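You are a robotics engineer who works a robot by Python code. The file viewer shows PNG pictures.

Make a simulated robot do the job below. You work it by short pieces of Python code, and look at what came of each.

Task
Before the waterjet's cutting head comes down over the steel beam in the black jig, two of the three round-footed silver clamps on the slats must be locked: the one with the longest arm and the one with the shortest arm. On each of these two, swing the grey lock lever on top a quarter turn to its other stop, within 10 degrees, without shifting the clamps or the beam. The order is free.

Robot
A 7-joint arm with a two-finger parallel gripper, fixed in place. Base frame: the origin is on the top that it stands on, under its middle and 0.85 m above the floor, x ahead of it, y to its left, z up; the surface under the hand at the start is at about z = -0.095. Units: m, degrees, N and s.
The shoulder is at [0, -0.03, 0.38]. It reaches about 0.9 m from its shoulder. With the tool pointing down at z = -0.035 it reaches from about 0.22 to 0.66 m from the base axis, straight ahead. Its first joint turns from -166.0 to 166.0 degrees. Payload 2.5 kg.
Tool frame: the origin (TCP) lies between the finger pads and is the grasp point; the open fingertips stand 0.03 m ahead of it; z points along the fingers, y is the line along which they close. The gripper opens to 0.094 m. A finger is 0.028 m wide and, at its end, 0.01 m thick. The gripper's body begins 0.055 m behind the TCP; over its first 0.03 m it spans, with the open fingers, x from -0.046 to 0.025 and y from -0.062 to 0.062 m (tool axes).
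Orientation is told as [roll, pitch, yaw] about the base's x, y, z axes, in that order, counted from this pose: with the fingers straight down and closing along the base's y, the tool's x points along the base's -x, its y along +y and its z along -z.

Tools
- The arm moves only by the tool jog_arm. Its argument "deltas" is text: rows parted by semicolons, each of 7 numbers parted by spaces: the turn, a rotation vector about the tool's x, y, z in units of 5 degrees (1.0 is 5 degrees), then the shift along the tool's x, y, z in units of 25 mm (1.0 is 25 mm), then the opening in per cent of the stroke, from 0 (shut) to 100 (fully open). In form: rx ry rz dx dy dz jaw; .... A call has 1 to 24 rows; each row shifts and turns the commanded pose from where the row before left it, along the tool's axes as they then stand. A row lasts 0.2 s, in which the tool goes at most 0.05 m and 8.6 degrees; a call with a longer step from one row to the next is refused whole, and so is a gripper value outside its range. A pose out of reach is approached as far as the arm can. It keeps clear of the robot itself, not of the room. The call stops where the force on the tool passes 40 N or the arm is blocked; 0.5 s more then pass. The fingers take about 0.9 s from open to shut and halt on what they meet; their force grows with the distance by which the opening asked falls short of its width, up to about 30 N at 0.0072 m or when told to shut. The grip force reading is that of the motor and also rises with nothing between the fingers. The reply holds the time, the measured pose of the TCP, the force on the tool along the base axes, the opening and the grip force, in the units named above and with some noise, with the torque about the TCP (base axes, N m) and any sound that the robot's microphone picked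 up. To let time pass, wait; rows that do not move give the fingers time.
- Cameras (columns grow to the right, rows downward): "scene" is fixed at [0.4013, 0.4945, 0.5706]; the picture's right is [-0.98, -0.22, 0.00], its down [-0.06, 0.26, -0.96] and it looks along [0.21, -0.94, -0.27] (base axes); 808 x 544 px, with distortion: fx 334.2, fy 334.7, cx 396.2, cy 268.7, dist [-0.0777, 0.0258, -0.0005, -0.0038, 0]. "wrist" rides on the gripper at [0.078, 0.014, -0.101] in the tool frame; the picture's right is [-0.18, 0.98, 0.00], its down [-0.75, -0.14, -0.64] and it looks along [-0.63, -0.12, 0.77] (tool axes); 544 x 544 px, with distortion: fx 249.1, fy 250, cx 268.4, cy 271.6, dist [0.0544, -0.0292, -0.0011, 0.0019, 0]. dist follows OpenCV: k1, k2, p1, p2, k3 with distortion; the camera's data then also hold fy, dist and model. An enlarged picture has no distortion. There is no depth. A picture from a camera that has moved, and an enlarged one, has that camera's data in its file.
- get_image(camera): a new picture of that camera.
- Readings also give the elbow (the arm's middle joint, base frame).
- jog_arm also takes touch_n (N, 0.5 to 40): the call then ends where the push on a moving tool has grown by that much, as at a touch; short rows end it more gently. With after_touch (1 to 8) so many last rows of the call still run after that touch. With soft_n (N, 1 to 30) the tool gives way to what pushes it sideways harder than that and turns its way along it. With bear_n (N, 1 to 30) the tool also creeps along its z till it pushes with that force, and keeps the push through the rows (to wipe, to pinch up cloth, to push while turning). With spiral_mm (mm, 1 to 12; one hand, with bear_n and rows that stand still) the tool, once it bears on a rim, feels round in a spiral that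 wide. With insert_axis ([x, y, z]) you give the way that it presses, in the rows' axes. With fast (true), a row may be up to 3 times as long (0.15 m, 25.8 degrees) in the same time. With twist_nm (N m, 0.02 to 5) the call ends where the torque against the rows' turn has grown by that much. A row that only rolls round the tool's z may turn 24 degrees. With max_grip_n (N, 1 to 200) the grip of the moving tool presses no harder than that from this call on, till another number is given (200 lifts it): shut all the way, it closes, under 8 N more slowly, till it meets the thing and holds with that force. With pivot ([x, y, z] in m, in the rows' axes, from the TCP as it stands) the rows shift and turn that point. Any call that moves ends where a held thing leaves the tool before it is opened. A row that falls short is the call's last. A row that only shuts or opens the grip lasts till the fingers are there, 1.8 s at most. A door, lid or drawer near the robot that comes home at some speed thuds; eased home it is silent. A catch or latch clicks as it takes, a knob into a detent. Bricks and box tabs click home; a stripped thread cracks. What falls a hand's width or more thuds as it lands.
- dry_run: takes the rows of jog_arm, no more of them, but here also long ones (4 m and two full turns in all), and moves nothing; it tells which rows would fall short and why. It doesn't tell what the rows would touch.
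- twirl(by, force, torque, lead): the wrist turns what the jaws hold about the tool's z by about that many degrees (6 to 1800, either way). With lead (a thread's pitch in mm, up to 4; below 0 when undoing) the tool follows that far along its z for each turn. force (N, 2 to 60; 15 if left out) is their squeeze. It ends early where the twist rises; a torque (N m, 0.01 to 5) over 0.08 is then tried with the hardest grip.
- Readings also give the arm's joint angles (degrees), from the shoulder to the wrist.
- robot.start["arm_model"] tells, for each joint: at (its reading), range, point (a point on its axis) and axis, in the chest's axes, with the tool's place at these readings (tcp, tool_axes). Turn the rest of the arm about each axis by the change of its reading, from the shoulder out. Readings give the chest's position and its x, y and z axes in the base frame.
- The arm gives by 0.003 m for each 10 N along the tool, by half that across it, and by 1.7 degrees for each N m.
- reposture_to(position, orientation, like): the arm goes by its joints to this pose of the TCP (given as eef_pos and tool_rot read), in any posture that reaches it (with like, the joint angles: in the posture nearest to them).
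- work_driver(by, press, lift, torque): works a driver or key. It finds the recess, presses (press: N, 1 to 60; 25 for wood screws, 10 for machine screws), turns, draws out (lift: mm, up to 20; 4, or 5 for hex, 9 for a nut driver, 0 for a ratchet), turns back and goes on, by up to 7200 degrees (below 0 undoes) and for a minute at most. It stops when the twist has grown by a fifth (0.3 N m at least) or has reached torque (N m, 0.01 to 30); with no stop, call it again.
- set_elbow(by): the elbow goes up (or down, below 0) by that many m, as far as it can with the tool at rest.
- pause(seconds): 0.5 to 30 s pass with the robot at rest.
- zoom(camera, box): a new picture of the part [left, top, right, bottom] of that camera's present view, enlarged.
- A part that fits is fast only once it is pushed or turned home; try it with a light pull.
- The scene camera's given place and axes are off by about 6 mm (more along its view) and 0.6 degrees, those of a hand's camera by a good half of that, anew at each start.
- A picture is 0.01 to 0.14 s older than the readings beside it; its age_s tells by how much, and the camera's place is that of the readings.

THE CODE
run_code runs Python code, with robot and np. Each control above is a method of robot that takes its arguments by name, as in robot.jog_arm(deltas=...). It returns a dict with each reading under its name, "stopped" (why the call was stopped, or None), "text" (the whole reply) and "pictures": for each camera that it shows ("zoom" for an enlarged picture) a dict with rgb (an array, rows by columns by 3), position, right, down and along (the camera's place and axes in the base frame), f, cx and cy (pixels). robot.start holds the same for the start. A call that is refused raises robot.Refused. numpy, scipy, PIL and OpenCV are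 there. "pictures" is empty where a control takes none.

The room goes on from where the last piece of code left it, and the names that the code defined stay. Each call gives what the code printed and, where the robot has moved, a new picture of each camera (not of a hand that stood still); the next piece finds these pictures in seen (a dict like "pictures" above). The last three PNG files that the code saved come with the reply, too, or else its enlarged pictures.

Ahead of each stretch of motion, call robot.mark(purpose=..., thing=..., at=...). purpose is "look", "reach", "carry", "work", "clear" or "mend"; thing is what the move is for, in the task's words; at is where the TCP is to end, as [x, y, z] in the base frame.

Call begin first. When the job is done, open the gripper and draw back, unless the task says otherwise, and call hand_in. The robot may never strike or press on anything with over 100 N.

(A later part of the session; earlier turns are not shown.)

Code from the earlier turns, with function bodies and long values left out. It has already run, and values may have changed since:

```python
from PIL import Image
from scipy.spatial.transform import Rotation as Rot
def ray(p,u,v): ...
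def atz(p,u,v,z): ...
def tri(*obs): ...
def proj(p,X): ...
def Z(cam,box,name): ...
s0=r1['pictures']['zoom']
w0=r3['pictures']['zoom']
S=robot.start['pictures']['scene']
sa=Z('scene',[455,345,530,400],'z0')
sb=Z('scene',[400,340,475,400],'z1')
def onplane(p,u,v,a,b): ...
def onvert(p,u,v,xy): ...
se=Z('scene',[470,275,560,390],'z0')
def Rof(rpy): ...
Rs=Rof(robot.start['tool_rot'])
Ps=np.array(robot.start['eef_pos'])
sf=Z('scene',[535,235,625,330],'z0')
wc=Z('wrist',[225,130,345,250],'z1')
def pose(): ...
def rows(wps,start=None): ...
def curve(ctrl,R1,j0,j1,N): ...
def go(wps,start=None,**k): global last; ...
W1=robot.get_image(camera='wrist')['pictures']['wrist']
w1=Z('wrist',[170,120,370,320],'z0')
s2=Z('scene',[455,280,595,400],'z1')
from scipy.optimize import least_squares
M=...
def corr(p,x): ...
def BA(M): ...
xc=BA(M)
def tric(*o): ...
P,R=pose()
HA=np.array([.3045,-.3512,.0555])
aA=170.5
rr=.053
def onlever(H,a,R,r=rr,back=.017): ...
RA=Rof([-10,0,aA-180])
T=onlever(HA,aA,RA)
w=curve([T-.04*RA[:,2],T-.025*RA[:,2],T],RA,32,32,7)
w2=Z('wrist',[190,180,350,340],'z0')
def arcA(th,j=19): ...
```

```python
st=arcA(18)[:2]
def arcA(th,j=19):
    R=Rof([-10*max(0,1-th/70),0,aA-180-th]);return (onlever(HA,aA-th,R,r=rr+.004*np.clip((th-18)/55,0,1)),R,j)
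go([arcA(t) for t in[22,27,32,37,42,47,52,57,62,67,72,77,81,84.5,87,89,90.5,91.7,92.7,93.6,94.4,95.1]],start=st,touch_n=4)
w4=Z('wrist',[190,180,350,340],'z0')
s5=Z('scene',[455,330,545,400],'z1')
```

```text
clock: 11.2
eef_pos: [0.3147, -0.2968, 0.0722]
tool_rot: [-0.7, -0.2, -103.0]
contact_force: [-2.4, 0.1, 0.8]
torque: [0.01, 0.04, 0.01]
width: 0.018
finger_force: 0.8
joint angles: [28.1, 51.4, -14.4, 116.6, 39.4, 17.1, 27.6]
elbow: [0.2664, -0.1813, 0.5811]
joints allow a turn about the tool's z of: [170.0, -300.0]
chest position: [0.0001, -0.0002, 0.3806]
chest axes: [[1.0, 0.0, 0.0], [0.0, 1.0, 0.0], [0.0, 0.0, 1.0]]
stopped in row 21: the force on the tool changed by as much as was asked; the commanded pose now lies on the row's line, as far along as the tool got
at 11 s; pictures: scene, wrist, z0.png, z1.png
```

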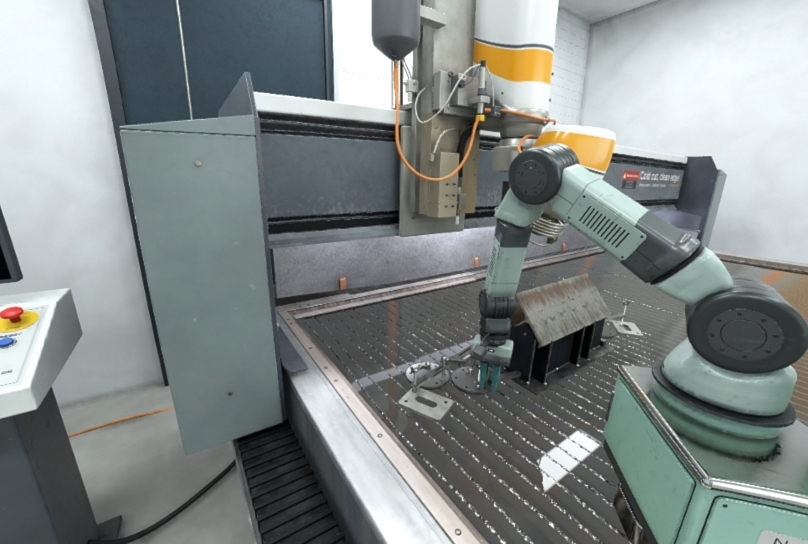

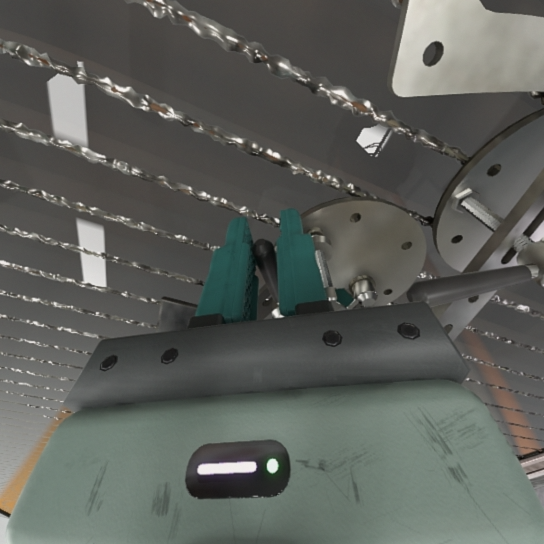

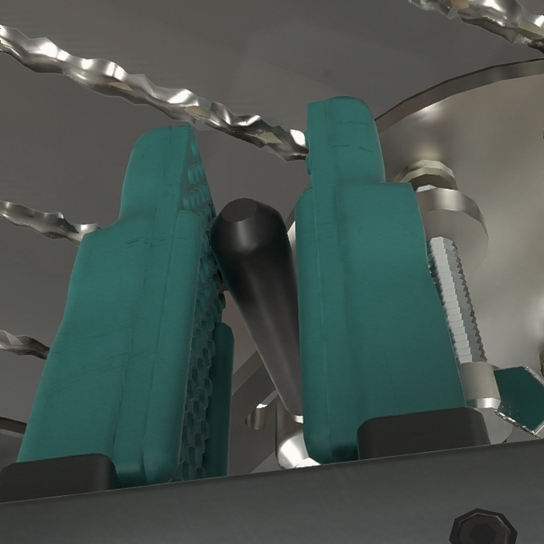

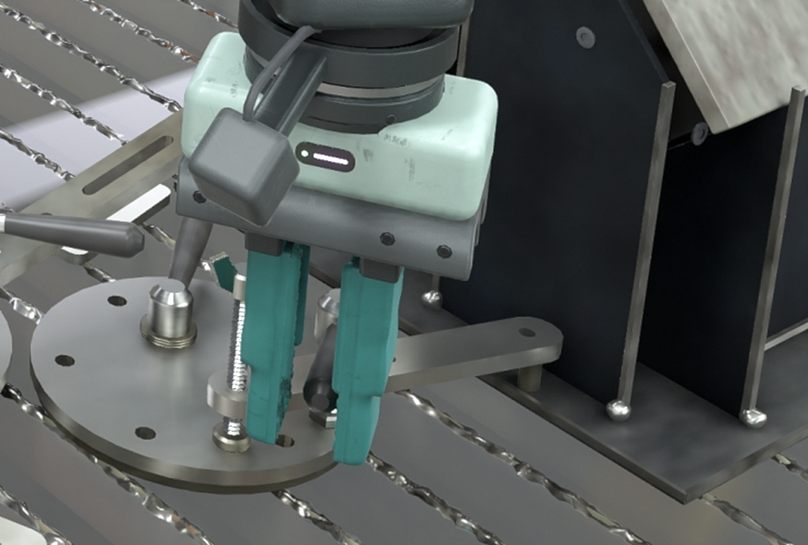

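```python
W4=seen['wrist']
t=atz(w4,238,210,.0565);t0=atz(w2,249,181,.0565);print(t0,t,[np.degrees(np.arctan2(*(x-HA)[1::-1])) for x in(t0,t)])
print('tip0 3view',tric((w2,249,181),(w1,226,124),(sa,622,294)))
w5=Z('wrist',[390,170,544,324],'z0')
print('B tip',tric((sb,656,198),(W4,409,294)))
print('B nut',tric((sb,451,360),(W4,464,201),(w0,319,392)))
print('B neck',tric((sb,497,178),(W4,530,272)))
```

```text
[ 0.24332881 -0.34259361  0.0565    ] [ 0.31115926 -0.29239463  0.0565    ] [np.float64(171.99142403774613), np.float64(83.5392146700428)]
tip0 3view (array([ 0.2441, -0.3421,  0.0562]), [0.0009, 0.0009, 0.0003])
B tip (array([ 0.3782, -0.3441,  0.0769]), [0.0017, 0.0017])
B nut (array([ 0.4376, -0.342 ,  0.0126]), [0.002, 0.0026, 0.0011])
B neck (array([ 0.4286, -0.345 ,  0.0789]), [0.0006, 0.0006])
at 11 s; pictures: z0.png
```

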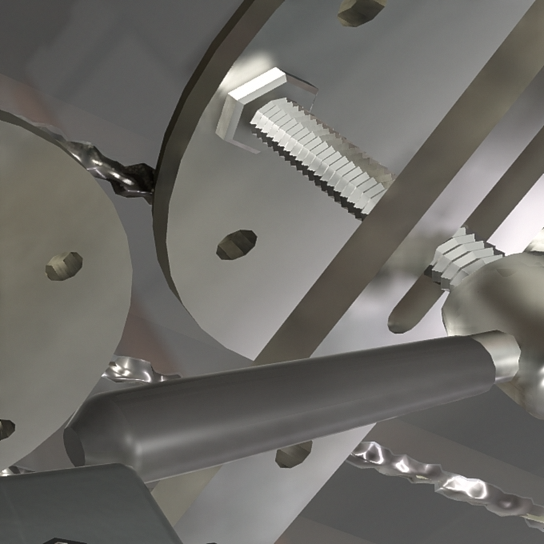

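```python
print('B tip',tric((sb,656,198),(w5,74,444)),'neck',tric((sb,497,178),(w5,485,359)),'nut',tric((sb,451,360),(w5,270,114),(w0,319,392)))
P,R=pose();off=-.002*R[:,1]
robot.mark(purpose='clear',thing='lock lever of the clamp with the shortest arm',at=(P+off+[0,0,.055]).tolist())
up=[(P+off+[0,0,.002],R,19),(P+off+[0,0,.012],R,19),(P+off+[0,0,.031],R,19),(P+off+[0,0,.055],R,19)]
go(up)
RB=Rof([0,0,-6]);T=np.array([.387,-.338,.145])
robot.mark(purpose='reach',thing='lock lever of the clamp with the longest arm',at=T.tolist())
go(curve([[.33,-.305,.16],[.38,-.335,.165],T],RB,19,32,16))
W6=robot.get_image(camera='wrist')['pictures']['wrist']
w6=Z('wrist',[180,140,360,320],'z0')
s6=Z('scene',[410,330,520,405],'z1')
```

```text
B tip (array([ 0.3784, -0.3468,  0.0757]), [0.0013, 0.0013]) neck (array([ 0.4286, -0.3454,  0.0785]), [0.0004, 0.0004]) nut (array([ 0.438 , -0.3422,  0.0129]), [0.0016, 0.0021, 0.0012])
clock: 12.5
eef_pos: [0.3126, -0.295, 0.1257]
tool_rot: [-0.1, -0.3, -103.4]
contact_force: [0.3, 0.2, -0.3]
torque: [-0.01, 0.0, 0.0]
width: 0.0181
finger_force: 0.0
joint angles: [24.0, 43.7, -19.7, 119.8, 36.7, 22.3, 30.3]
elbow: [0.249, -0.1555, 0.62]
joints allow a turn about the tool's z of: [170.0, -290.0]
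chest position: [0.0001, -0.0002, 0.3806]
chest axes: [[1.0, 0.0, 0.0], [0.0, 1.0, 0.0], [0.0, 0.0, 1.0]]
clock: 16.0
eef_pos: [0.3873, -0.3402, 0.1465]
tool_rot: [0.0, 0.0, -6.0]
contact_force: [1.0, 0.3, 0.6]
torque: [0.0, -0.03, -0.01]
width: 0.0311
finger_force: 0.2
joint angles: [37.9, 46.4, -1.0, 101.2, 1.5, 32.5, -33.9]
elbow: [0.2294, -0.2089, 0.605]
joints allow a turn about the tool's z of: [250.0, -190.0]
chest position: [0.0001, -0.0002, 0.3806]
chest axes: [[1.0, 0.0, 0.0], [0.0, 1.0, 0.0], [0.0, 0.0, 1.0]]
at 16 s; pictures: scene, wrist, z0.png, z1.png
```

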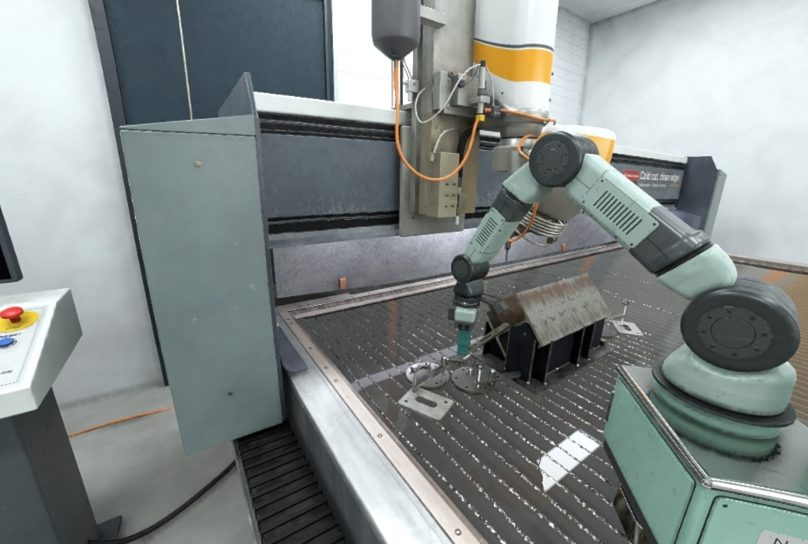

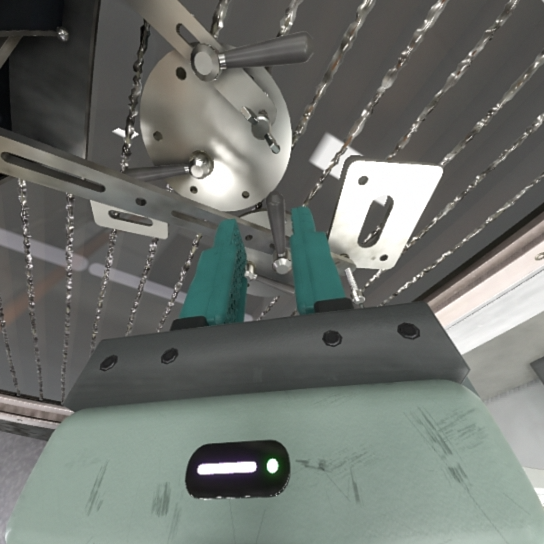

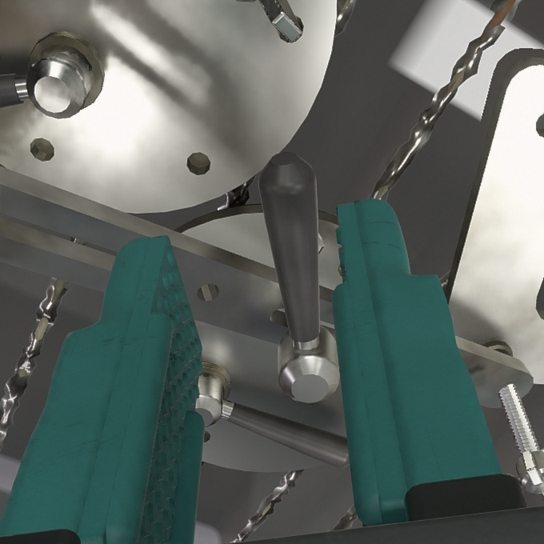

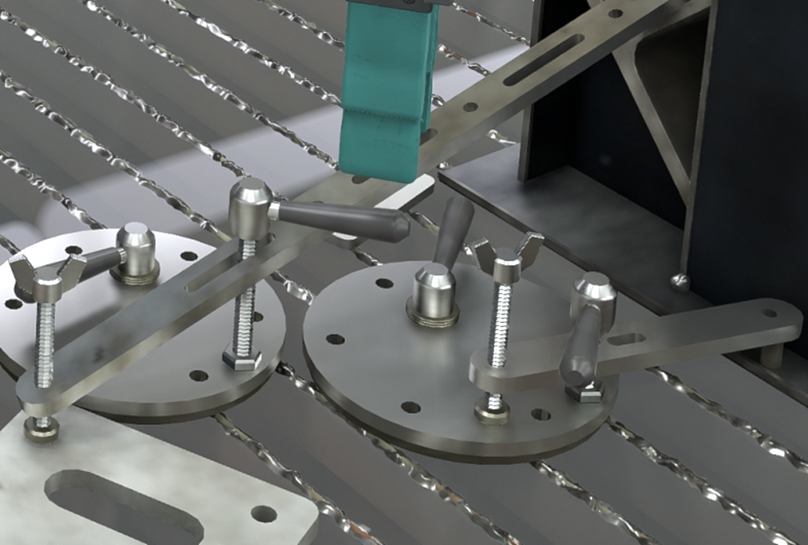

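```python
tB=tric((sb,656,198),(w5,74,444),(w6,286,158));hB=tric((sb,461,142),(w6,310,388));nB=tric((sb,497,178),(w5,485,359),(w6,307,341))
print(tB,hB,nB,tric((sb,656,198),(w6,286,158)),tri((w5,74,444),(w6,286,158)),tri((w5,485,359),(w6,307,341)))
d=tB[0]-hB[0];print(np.degrees(np.arctan2(d[1],d[0])),np.linalg.norm(d[:2]))
hA=tric((s6,594,277),(W6,204,63));tA=tric((s6,577,375),(W6,310,46));d=tA[0]-hA[0];print(hA,tA,np.degrees(np.arctan2(d[1],d[0])))
print('arm hole',tric((s6,360,180),(w6,208,293)))
w7=Z('wrist',[170,0,330,160],'z0')
```

```text
(array([ 0.377 , -0.3309,  0.0865]), [0.0025, 0.0031, 0.0009]) (array([ 0.4396, -0.3412,  0.0909]), [0.0008, 0.0008]) (array([ 0.4276, -0.3396,  0.0825]), [0.0011, 0.0024, 0.0017]) (array([ 0.3787, -0.3305,  0.086 ]), [0.0009, 0.0009]) (array([ 0.375 , -0.3299,  0.0887]), [0.0016, 0.0016]) (array([ 0.4255, -0.3386,  0.0851]), [0.0017, 0.0017])
170.6564561230122 0.06344170552562406
(array([ 0.3053, -0.3506,  0.0627]), [0.0005, 0.0005]) (array([ 0.3148, -0.2917,  0.0567]), [0.0001, 0.0001]) 80.83765295427828
arm hole (array([ 0.3998, -0.3557,  0.0917]), [0.0023, 0.0023])
at 16 s; pictures: z0.png
```

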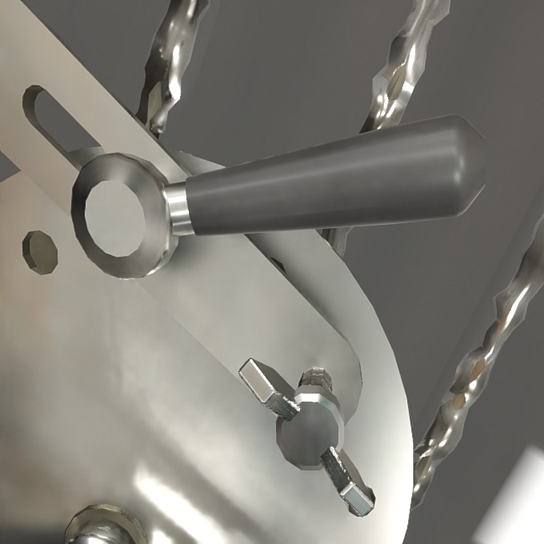

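```python
HB=np.array([.439,-.341,.085]);aB=170.5
def arcB(th,j=20):
    R=Rof([0,0,aB-180-th]);return (onlever(HB,aB-th,R,r=.056,back=.019),R,j)
T,RB,_=arcB(0);print(T)
w=curve([T+[0,0,.035],T+[0,0,.02],T],RB,20,20,7)
robot.mark(purpose='reach',thing='lock lever of the clamp with the longest arm',at=T.tolist())
go(w,touch_n=5)
w8=Z('wrist',[190,180,350,340],'z0')
s8=Z('scene',[410,330,520,405],'z1')
```

```text
[ 0.38376801 -0.33175733  0.104     ]
clock: 18.3
eef_pos: [0.3843, -0.3295, 0.1047]
tool_rot: [0.2, 0.1, -9.2]
contact_force: [-0.5, 0.3, 0.0]
torque: [-0.01, -0.02, 0.0]
width: 0.0191
finger_force: 0.0
joint angles: [36.9, 50.9, -1.6, 102.1, 2.8, 27.1, -31.1]
elbow: [0.2441, -0.2145, 0.5818]
joints allow a turn about the tool's z of: [250.0, -190.0]
chest position: [0.0001, -0.0002, 0.3806]
chest axes: [[1.0, 0.0, 0.0], [0.0, 1.0, 0.0], [0.0, 0.0, 1.0]]
at 18 s; pictures: scene, wrist, z0.png, z1.png
```

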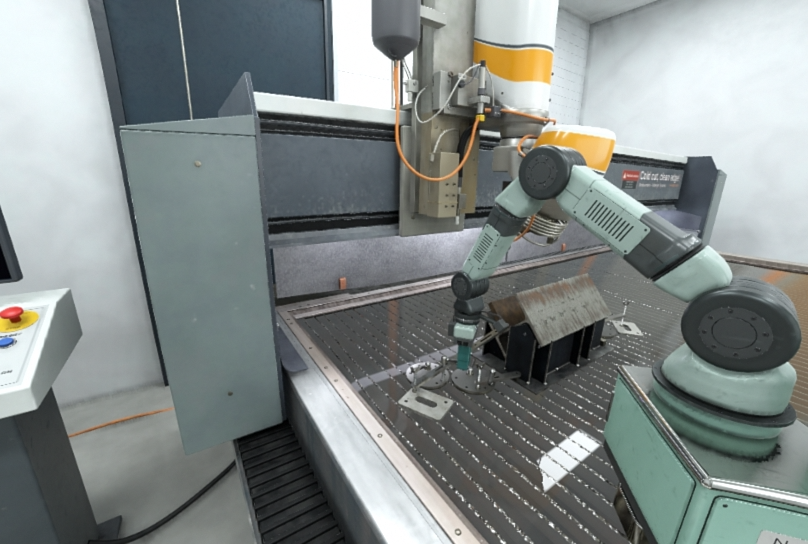

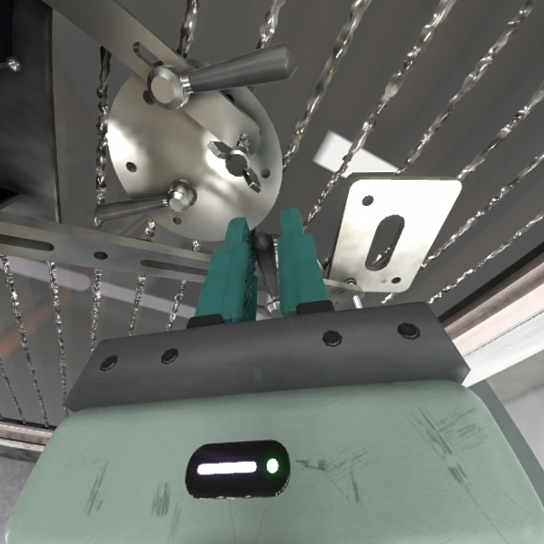

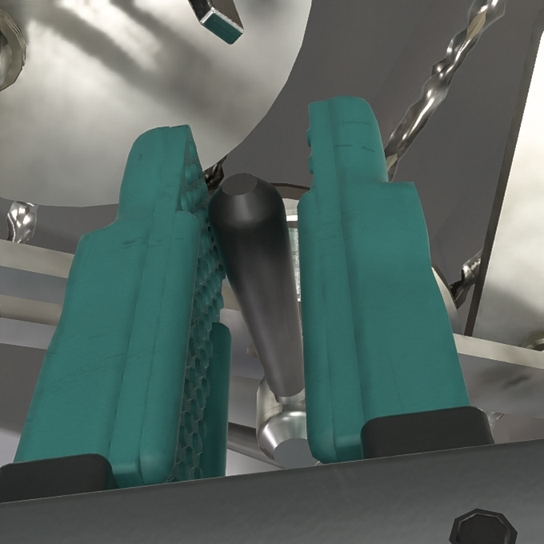

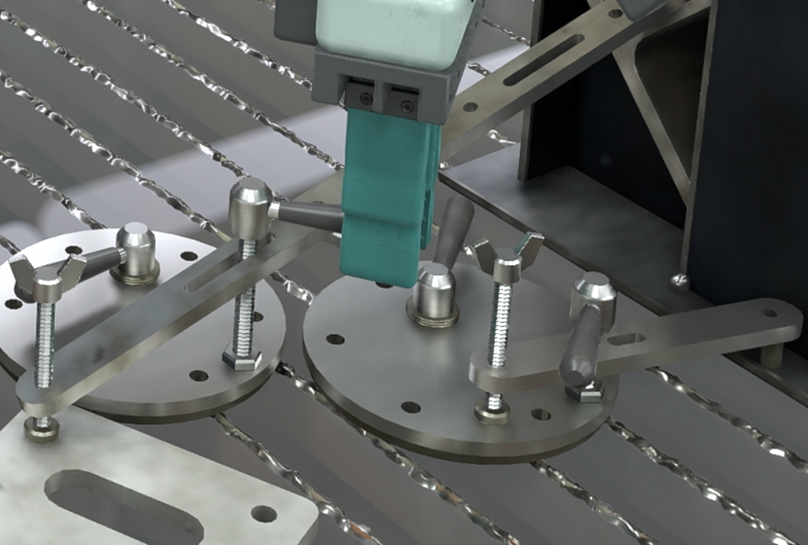

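```python
robot.mark(purpose='work',thing='lock lever of the clamp with the longest arm',at=arcB(94)[0].tolist())
go([arcB(t) for t in[3,5,8,12,17.5,23.5,30,36.5,43,49.5,56,62.5,69,75,80,84,87,89.3,91,92.3,93.4,94.4,95.3,96.1]],start=(np.array([.384,-.3303,.104]),RB),touch_n=4)
w9=Z('wrist',[190,180,350,340],'z0')
s9=Z('scene',[410,330,520,405],'z1')
```

```text
clock: 23.8
eef_pos: [0.4496, -0.2862, 0.1039]
tool_rot: [-0.3, 0.0, -102.5]
contact_force: [-1.7, 0.1, -0.3]
torque: [0.01, -0.02, 0.0]
width: 0.0192
finger_force: 0.5
joint angles: [12.9, 56.7, -24.2, 94.8, 35.0, 36.5, 46.2]
elbow: [0.3118, -0.1177, 0.5505]
joints allow a turn about the tool's z of: [150.0, -290.0]
chest position: [0.0001, -0.0002, 0.3806]
chest axes: [[1.0, 0.0, 0.0], [0.0, 1.0, 0.0], [0.0, 0.0, 1.0]]
stopped in row 22: the force on the tool changed by as much as was asked; the commanded pose now lies on the row's line, as far along as the tool got
at 24 s; pictures: scene, wrist, z0.png, z1.png
```

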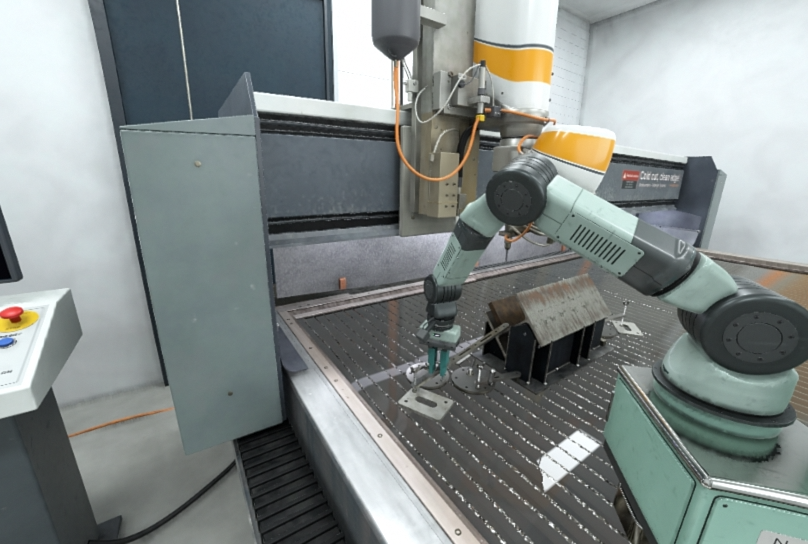

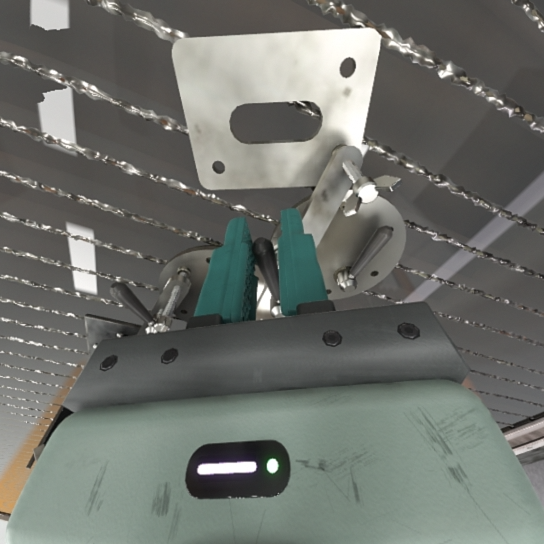

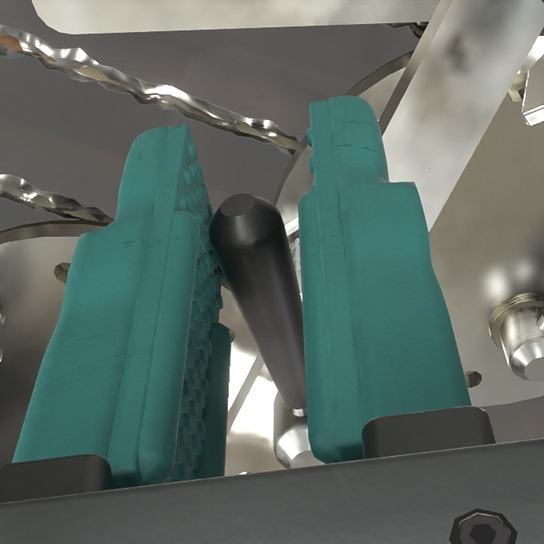

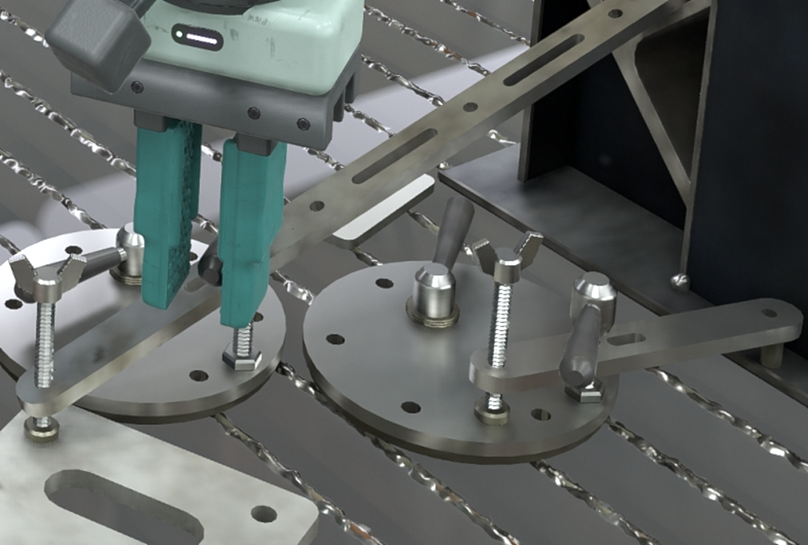

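```python
t=atz(w9,236,205,.086);print(t,np.degrees(np.arctan2(*(t-HB)[1::-1])))
P,R=pose();o=P-.0025*R[:,1]
up=[(o+[0,y,z],R,j) for y,z,j in[(0,.002,20),(0,.012,20),(0,.031,20),(.002,.056,20),(.006,.083,45),(.012,.108,75),(.018,.128,100),(.022,.141,100),(.024,.146,100)]]
robot.mark(purpose='clear',thing='lock lever of the clamp with the longest arm',at=up[-1][0].tolist())
go(up)
e0=Z('scene',[385,305,535,435],'z0')
e1=Z('wrist',[150,110,350,310],'z1')
Image.fromarray(((e0['rgb'].astype(int)+s0['rgb'])//2).astype('uint8')).save('z2.png')
```

```text
[ 0.4457787  -0.28140214  0.086     ] 83.51102624766774
clock: 25.9
eef_pos: [0.4459, -0.2615, 0.25]
tool_rot: [0.2, -0.2, -103.0]
contact_force: [-0.2, -0.1, -0.4]
torque: [-0.03, 0.03, -0.02]
width: 0.0939
finger_force: 0.0
joint angles: [4.5, 39.9, -32.5, 98.6, 27.0, 49.4, 54.1]
elbow: [0.2575, -0.0705, 0.6419]
joints allow a turn about the tool's z of: [140.0, -290.0]
chest position: [0.0001, -0.0002, 0.3806]
chest axes: [[1.0, 0.0, 0.0], [0.0, 1.0, 0.0], [0.0, 0.0, 1.0]]
at 26 s; pictures: scene, wrist, z0.png, z1.png, z2.png
```

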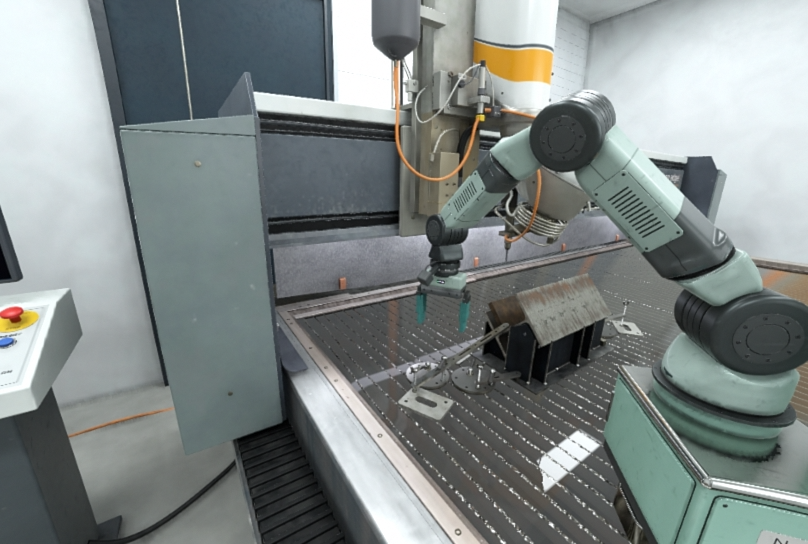

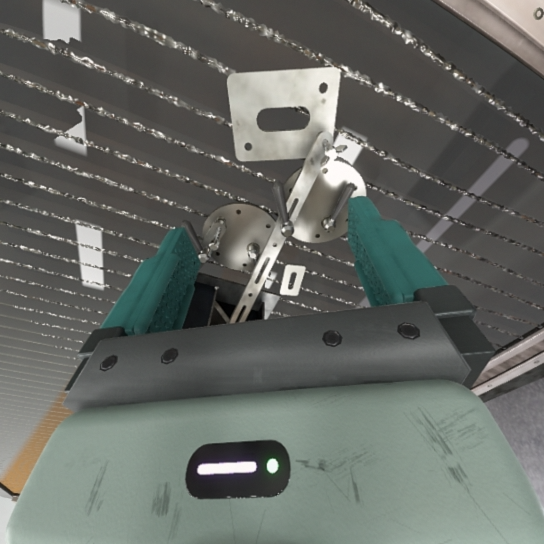

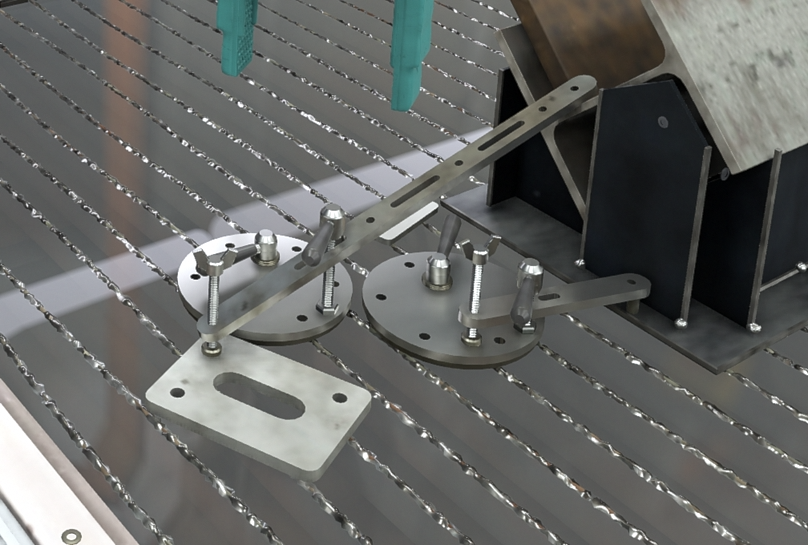

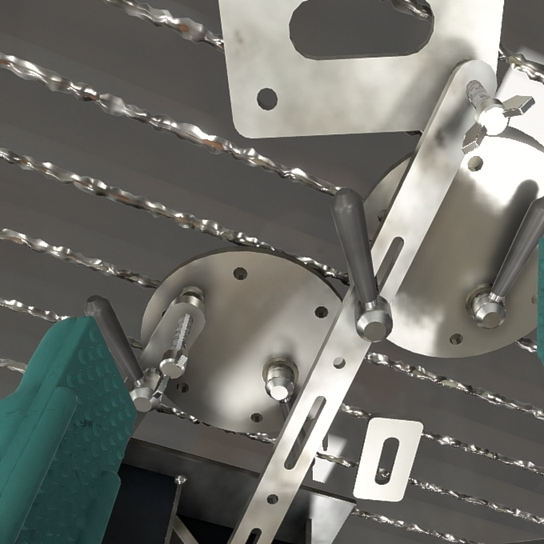

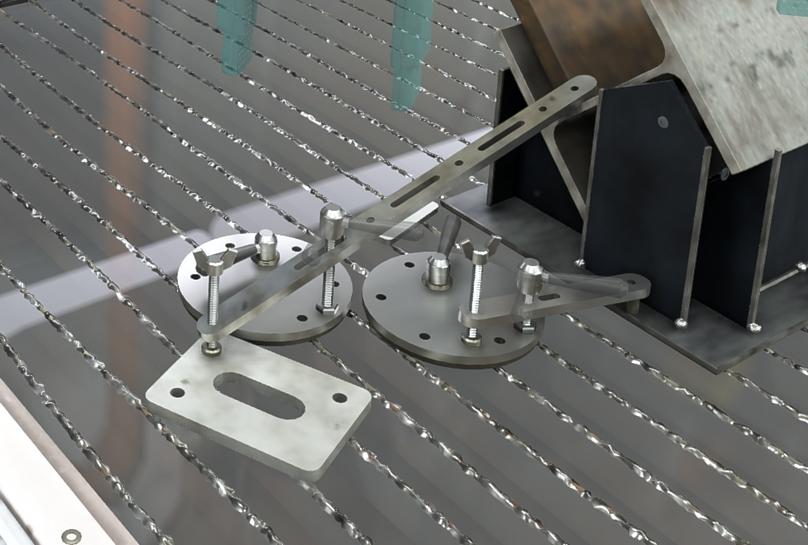

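```python
for nm,h,t,zh,zt in[('long',(375,329),(344,190),.0909,.086),('short',(141,404),(94,297),.0615,.0566)]:
    d=atz(e1,*t,zt)-atz(e1,*h,zh);print(nm,170.6-np.degrees(np.arctan2(d[1],d[0])))
```

```text
long 90.21509502265178
short 91.87467333847042
at 26 s; pictures: none, as the robot has not moved
```

Request:
hand_in()

```text
Handed in.
```

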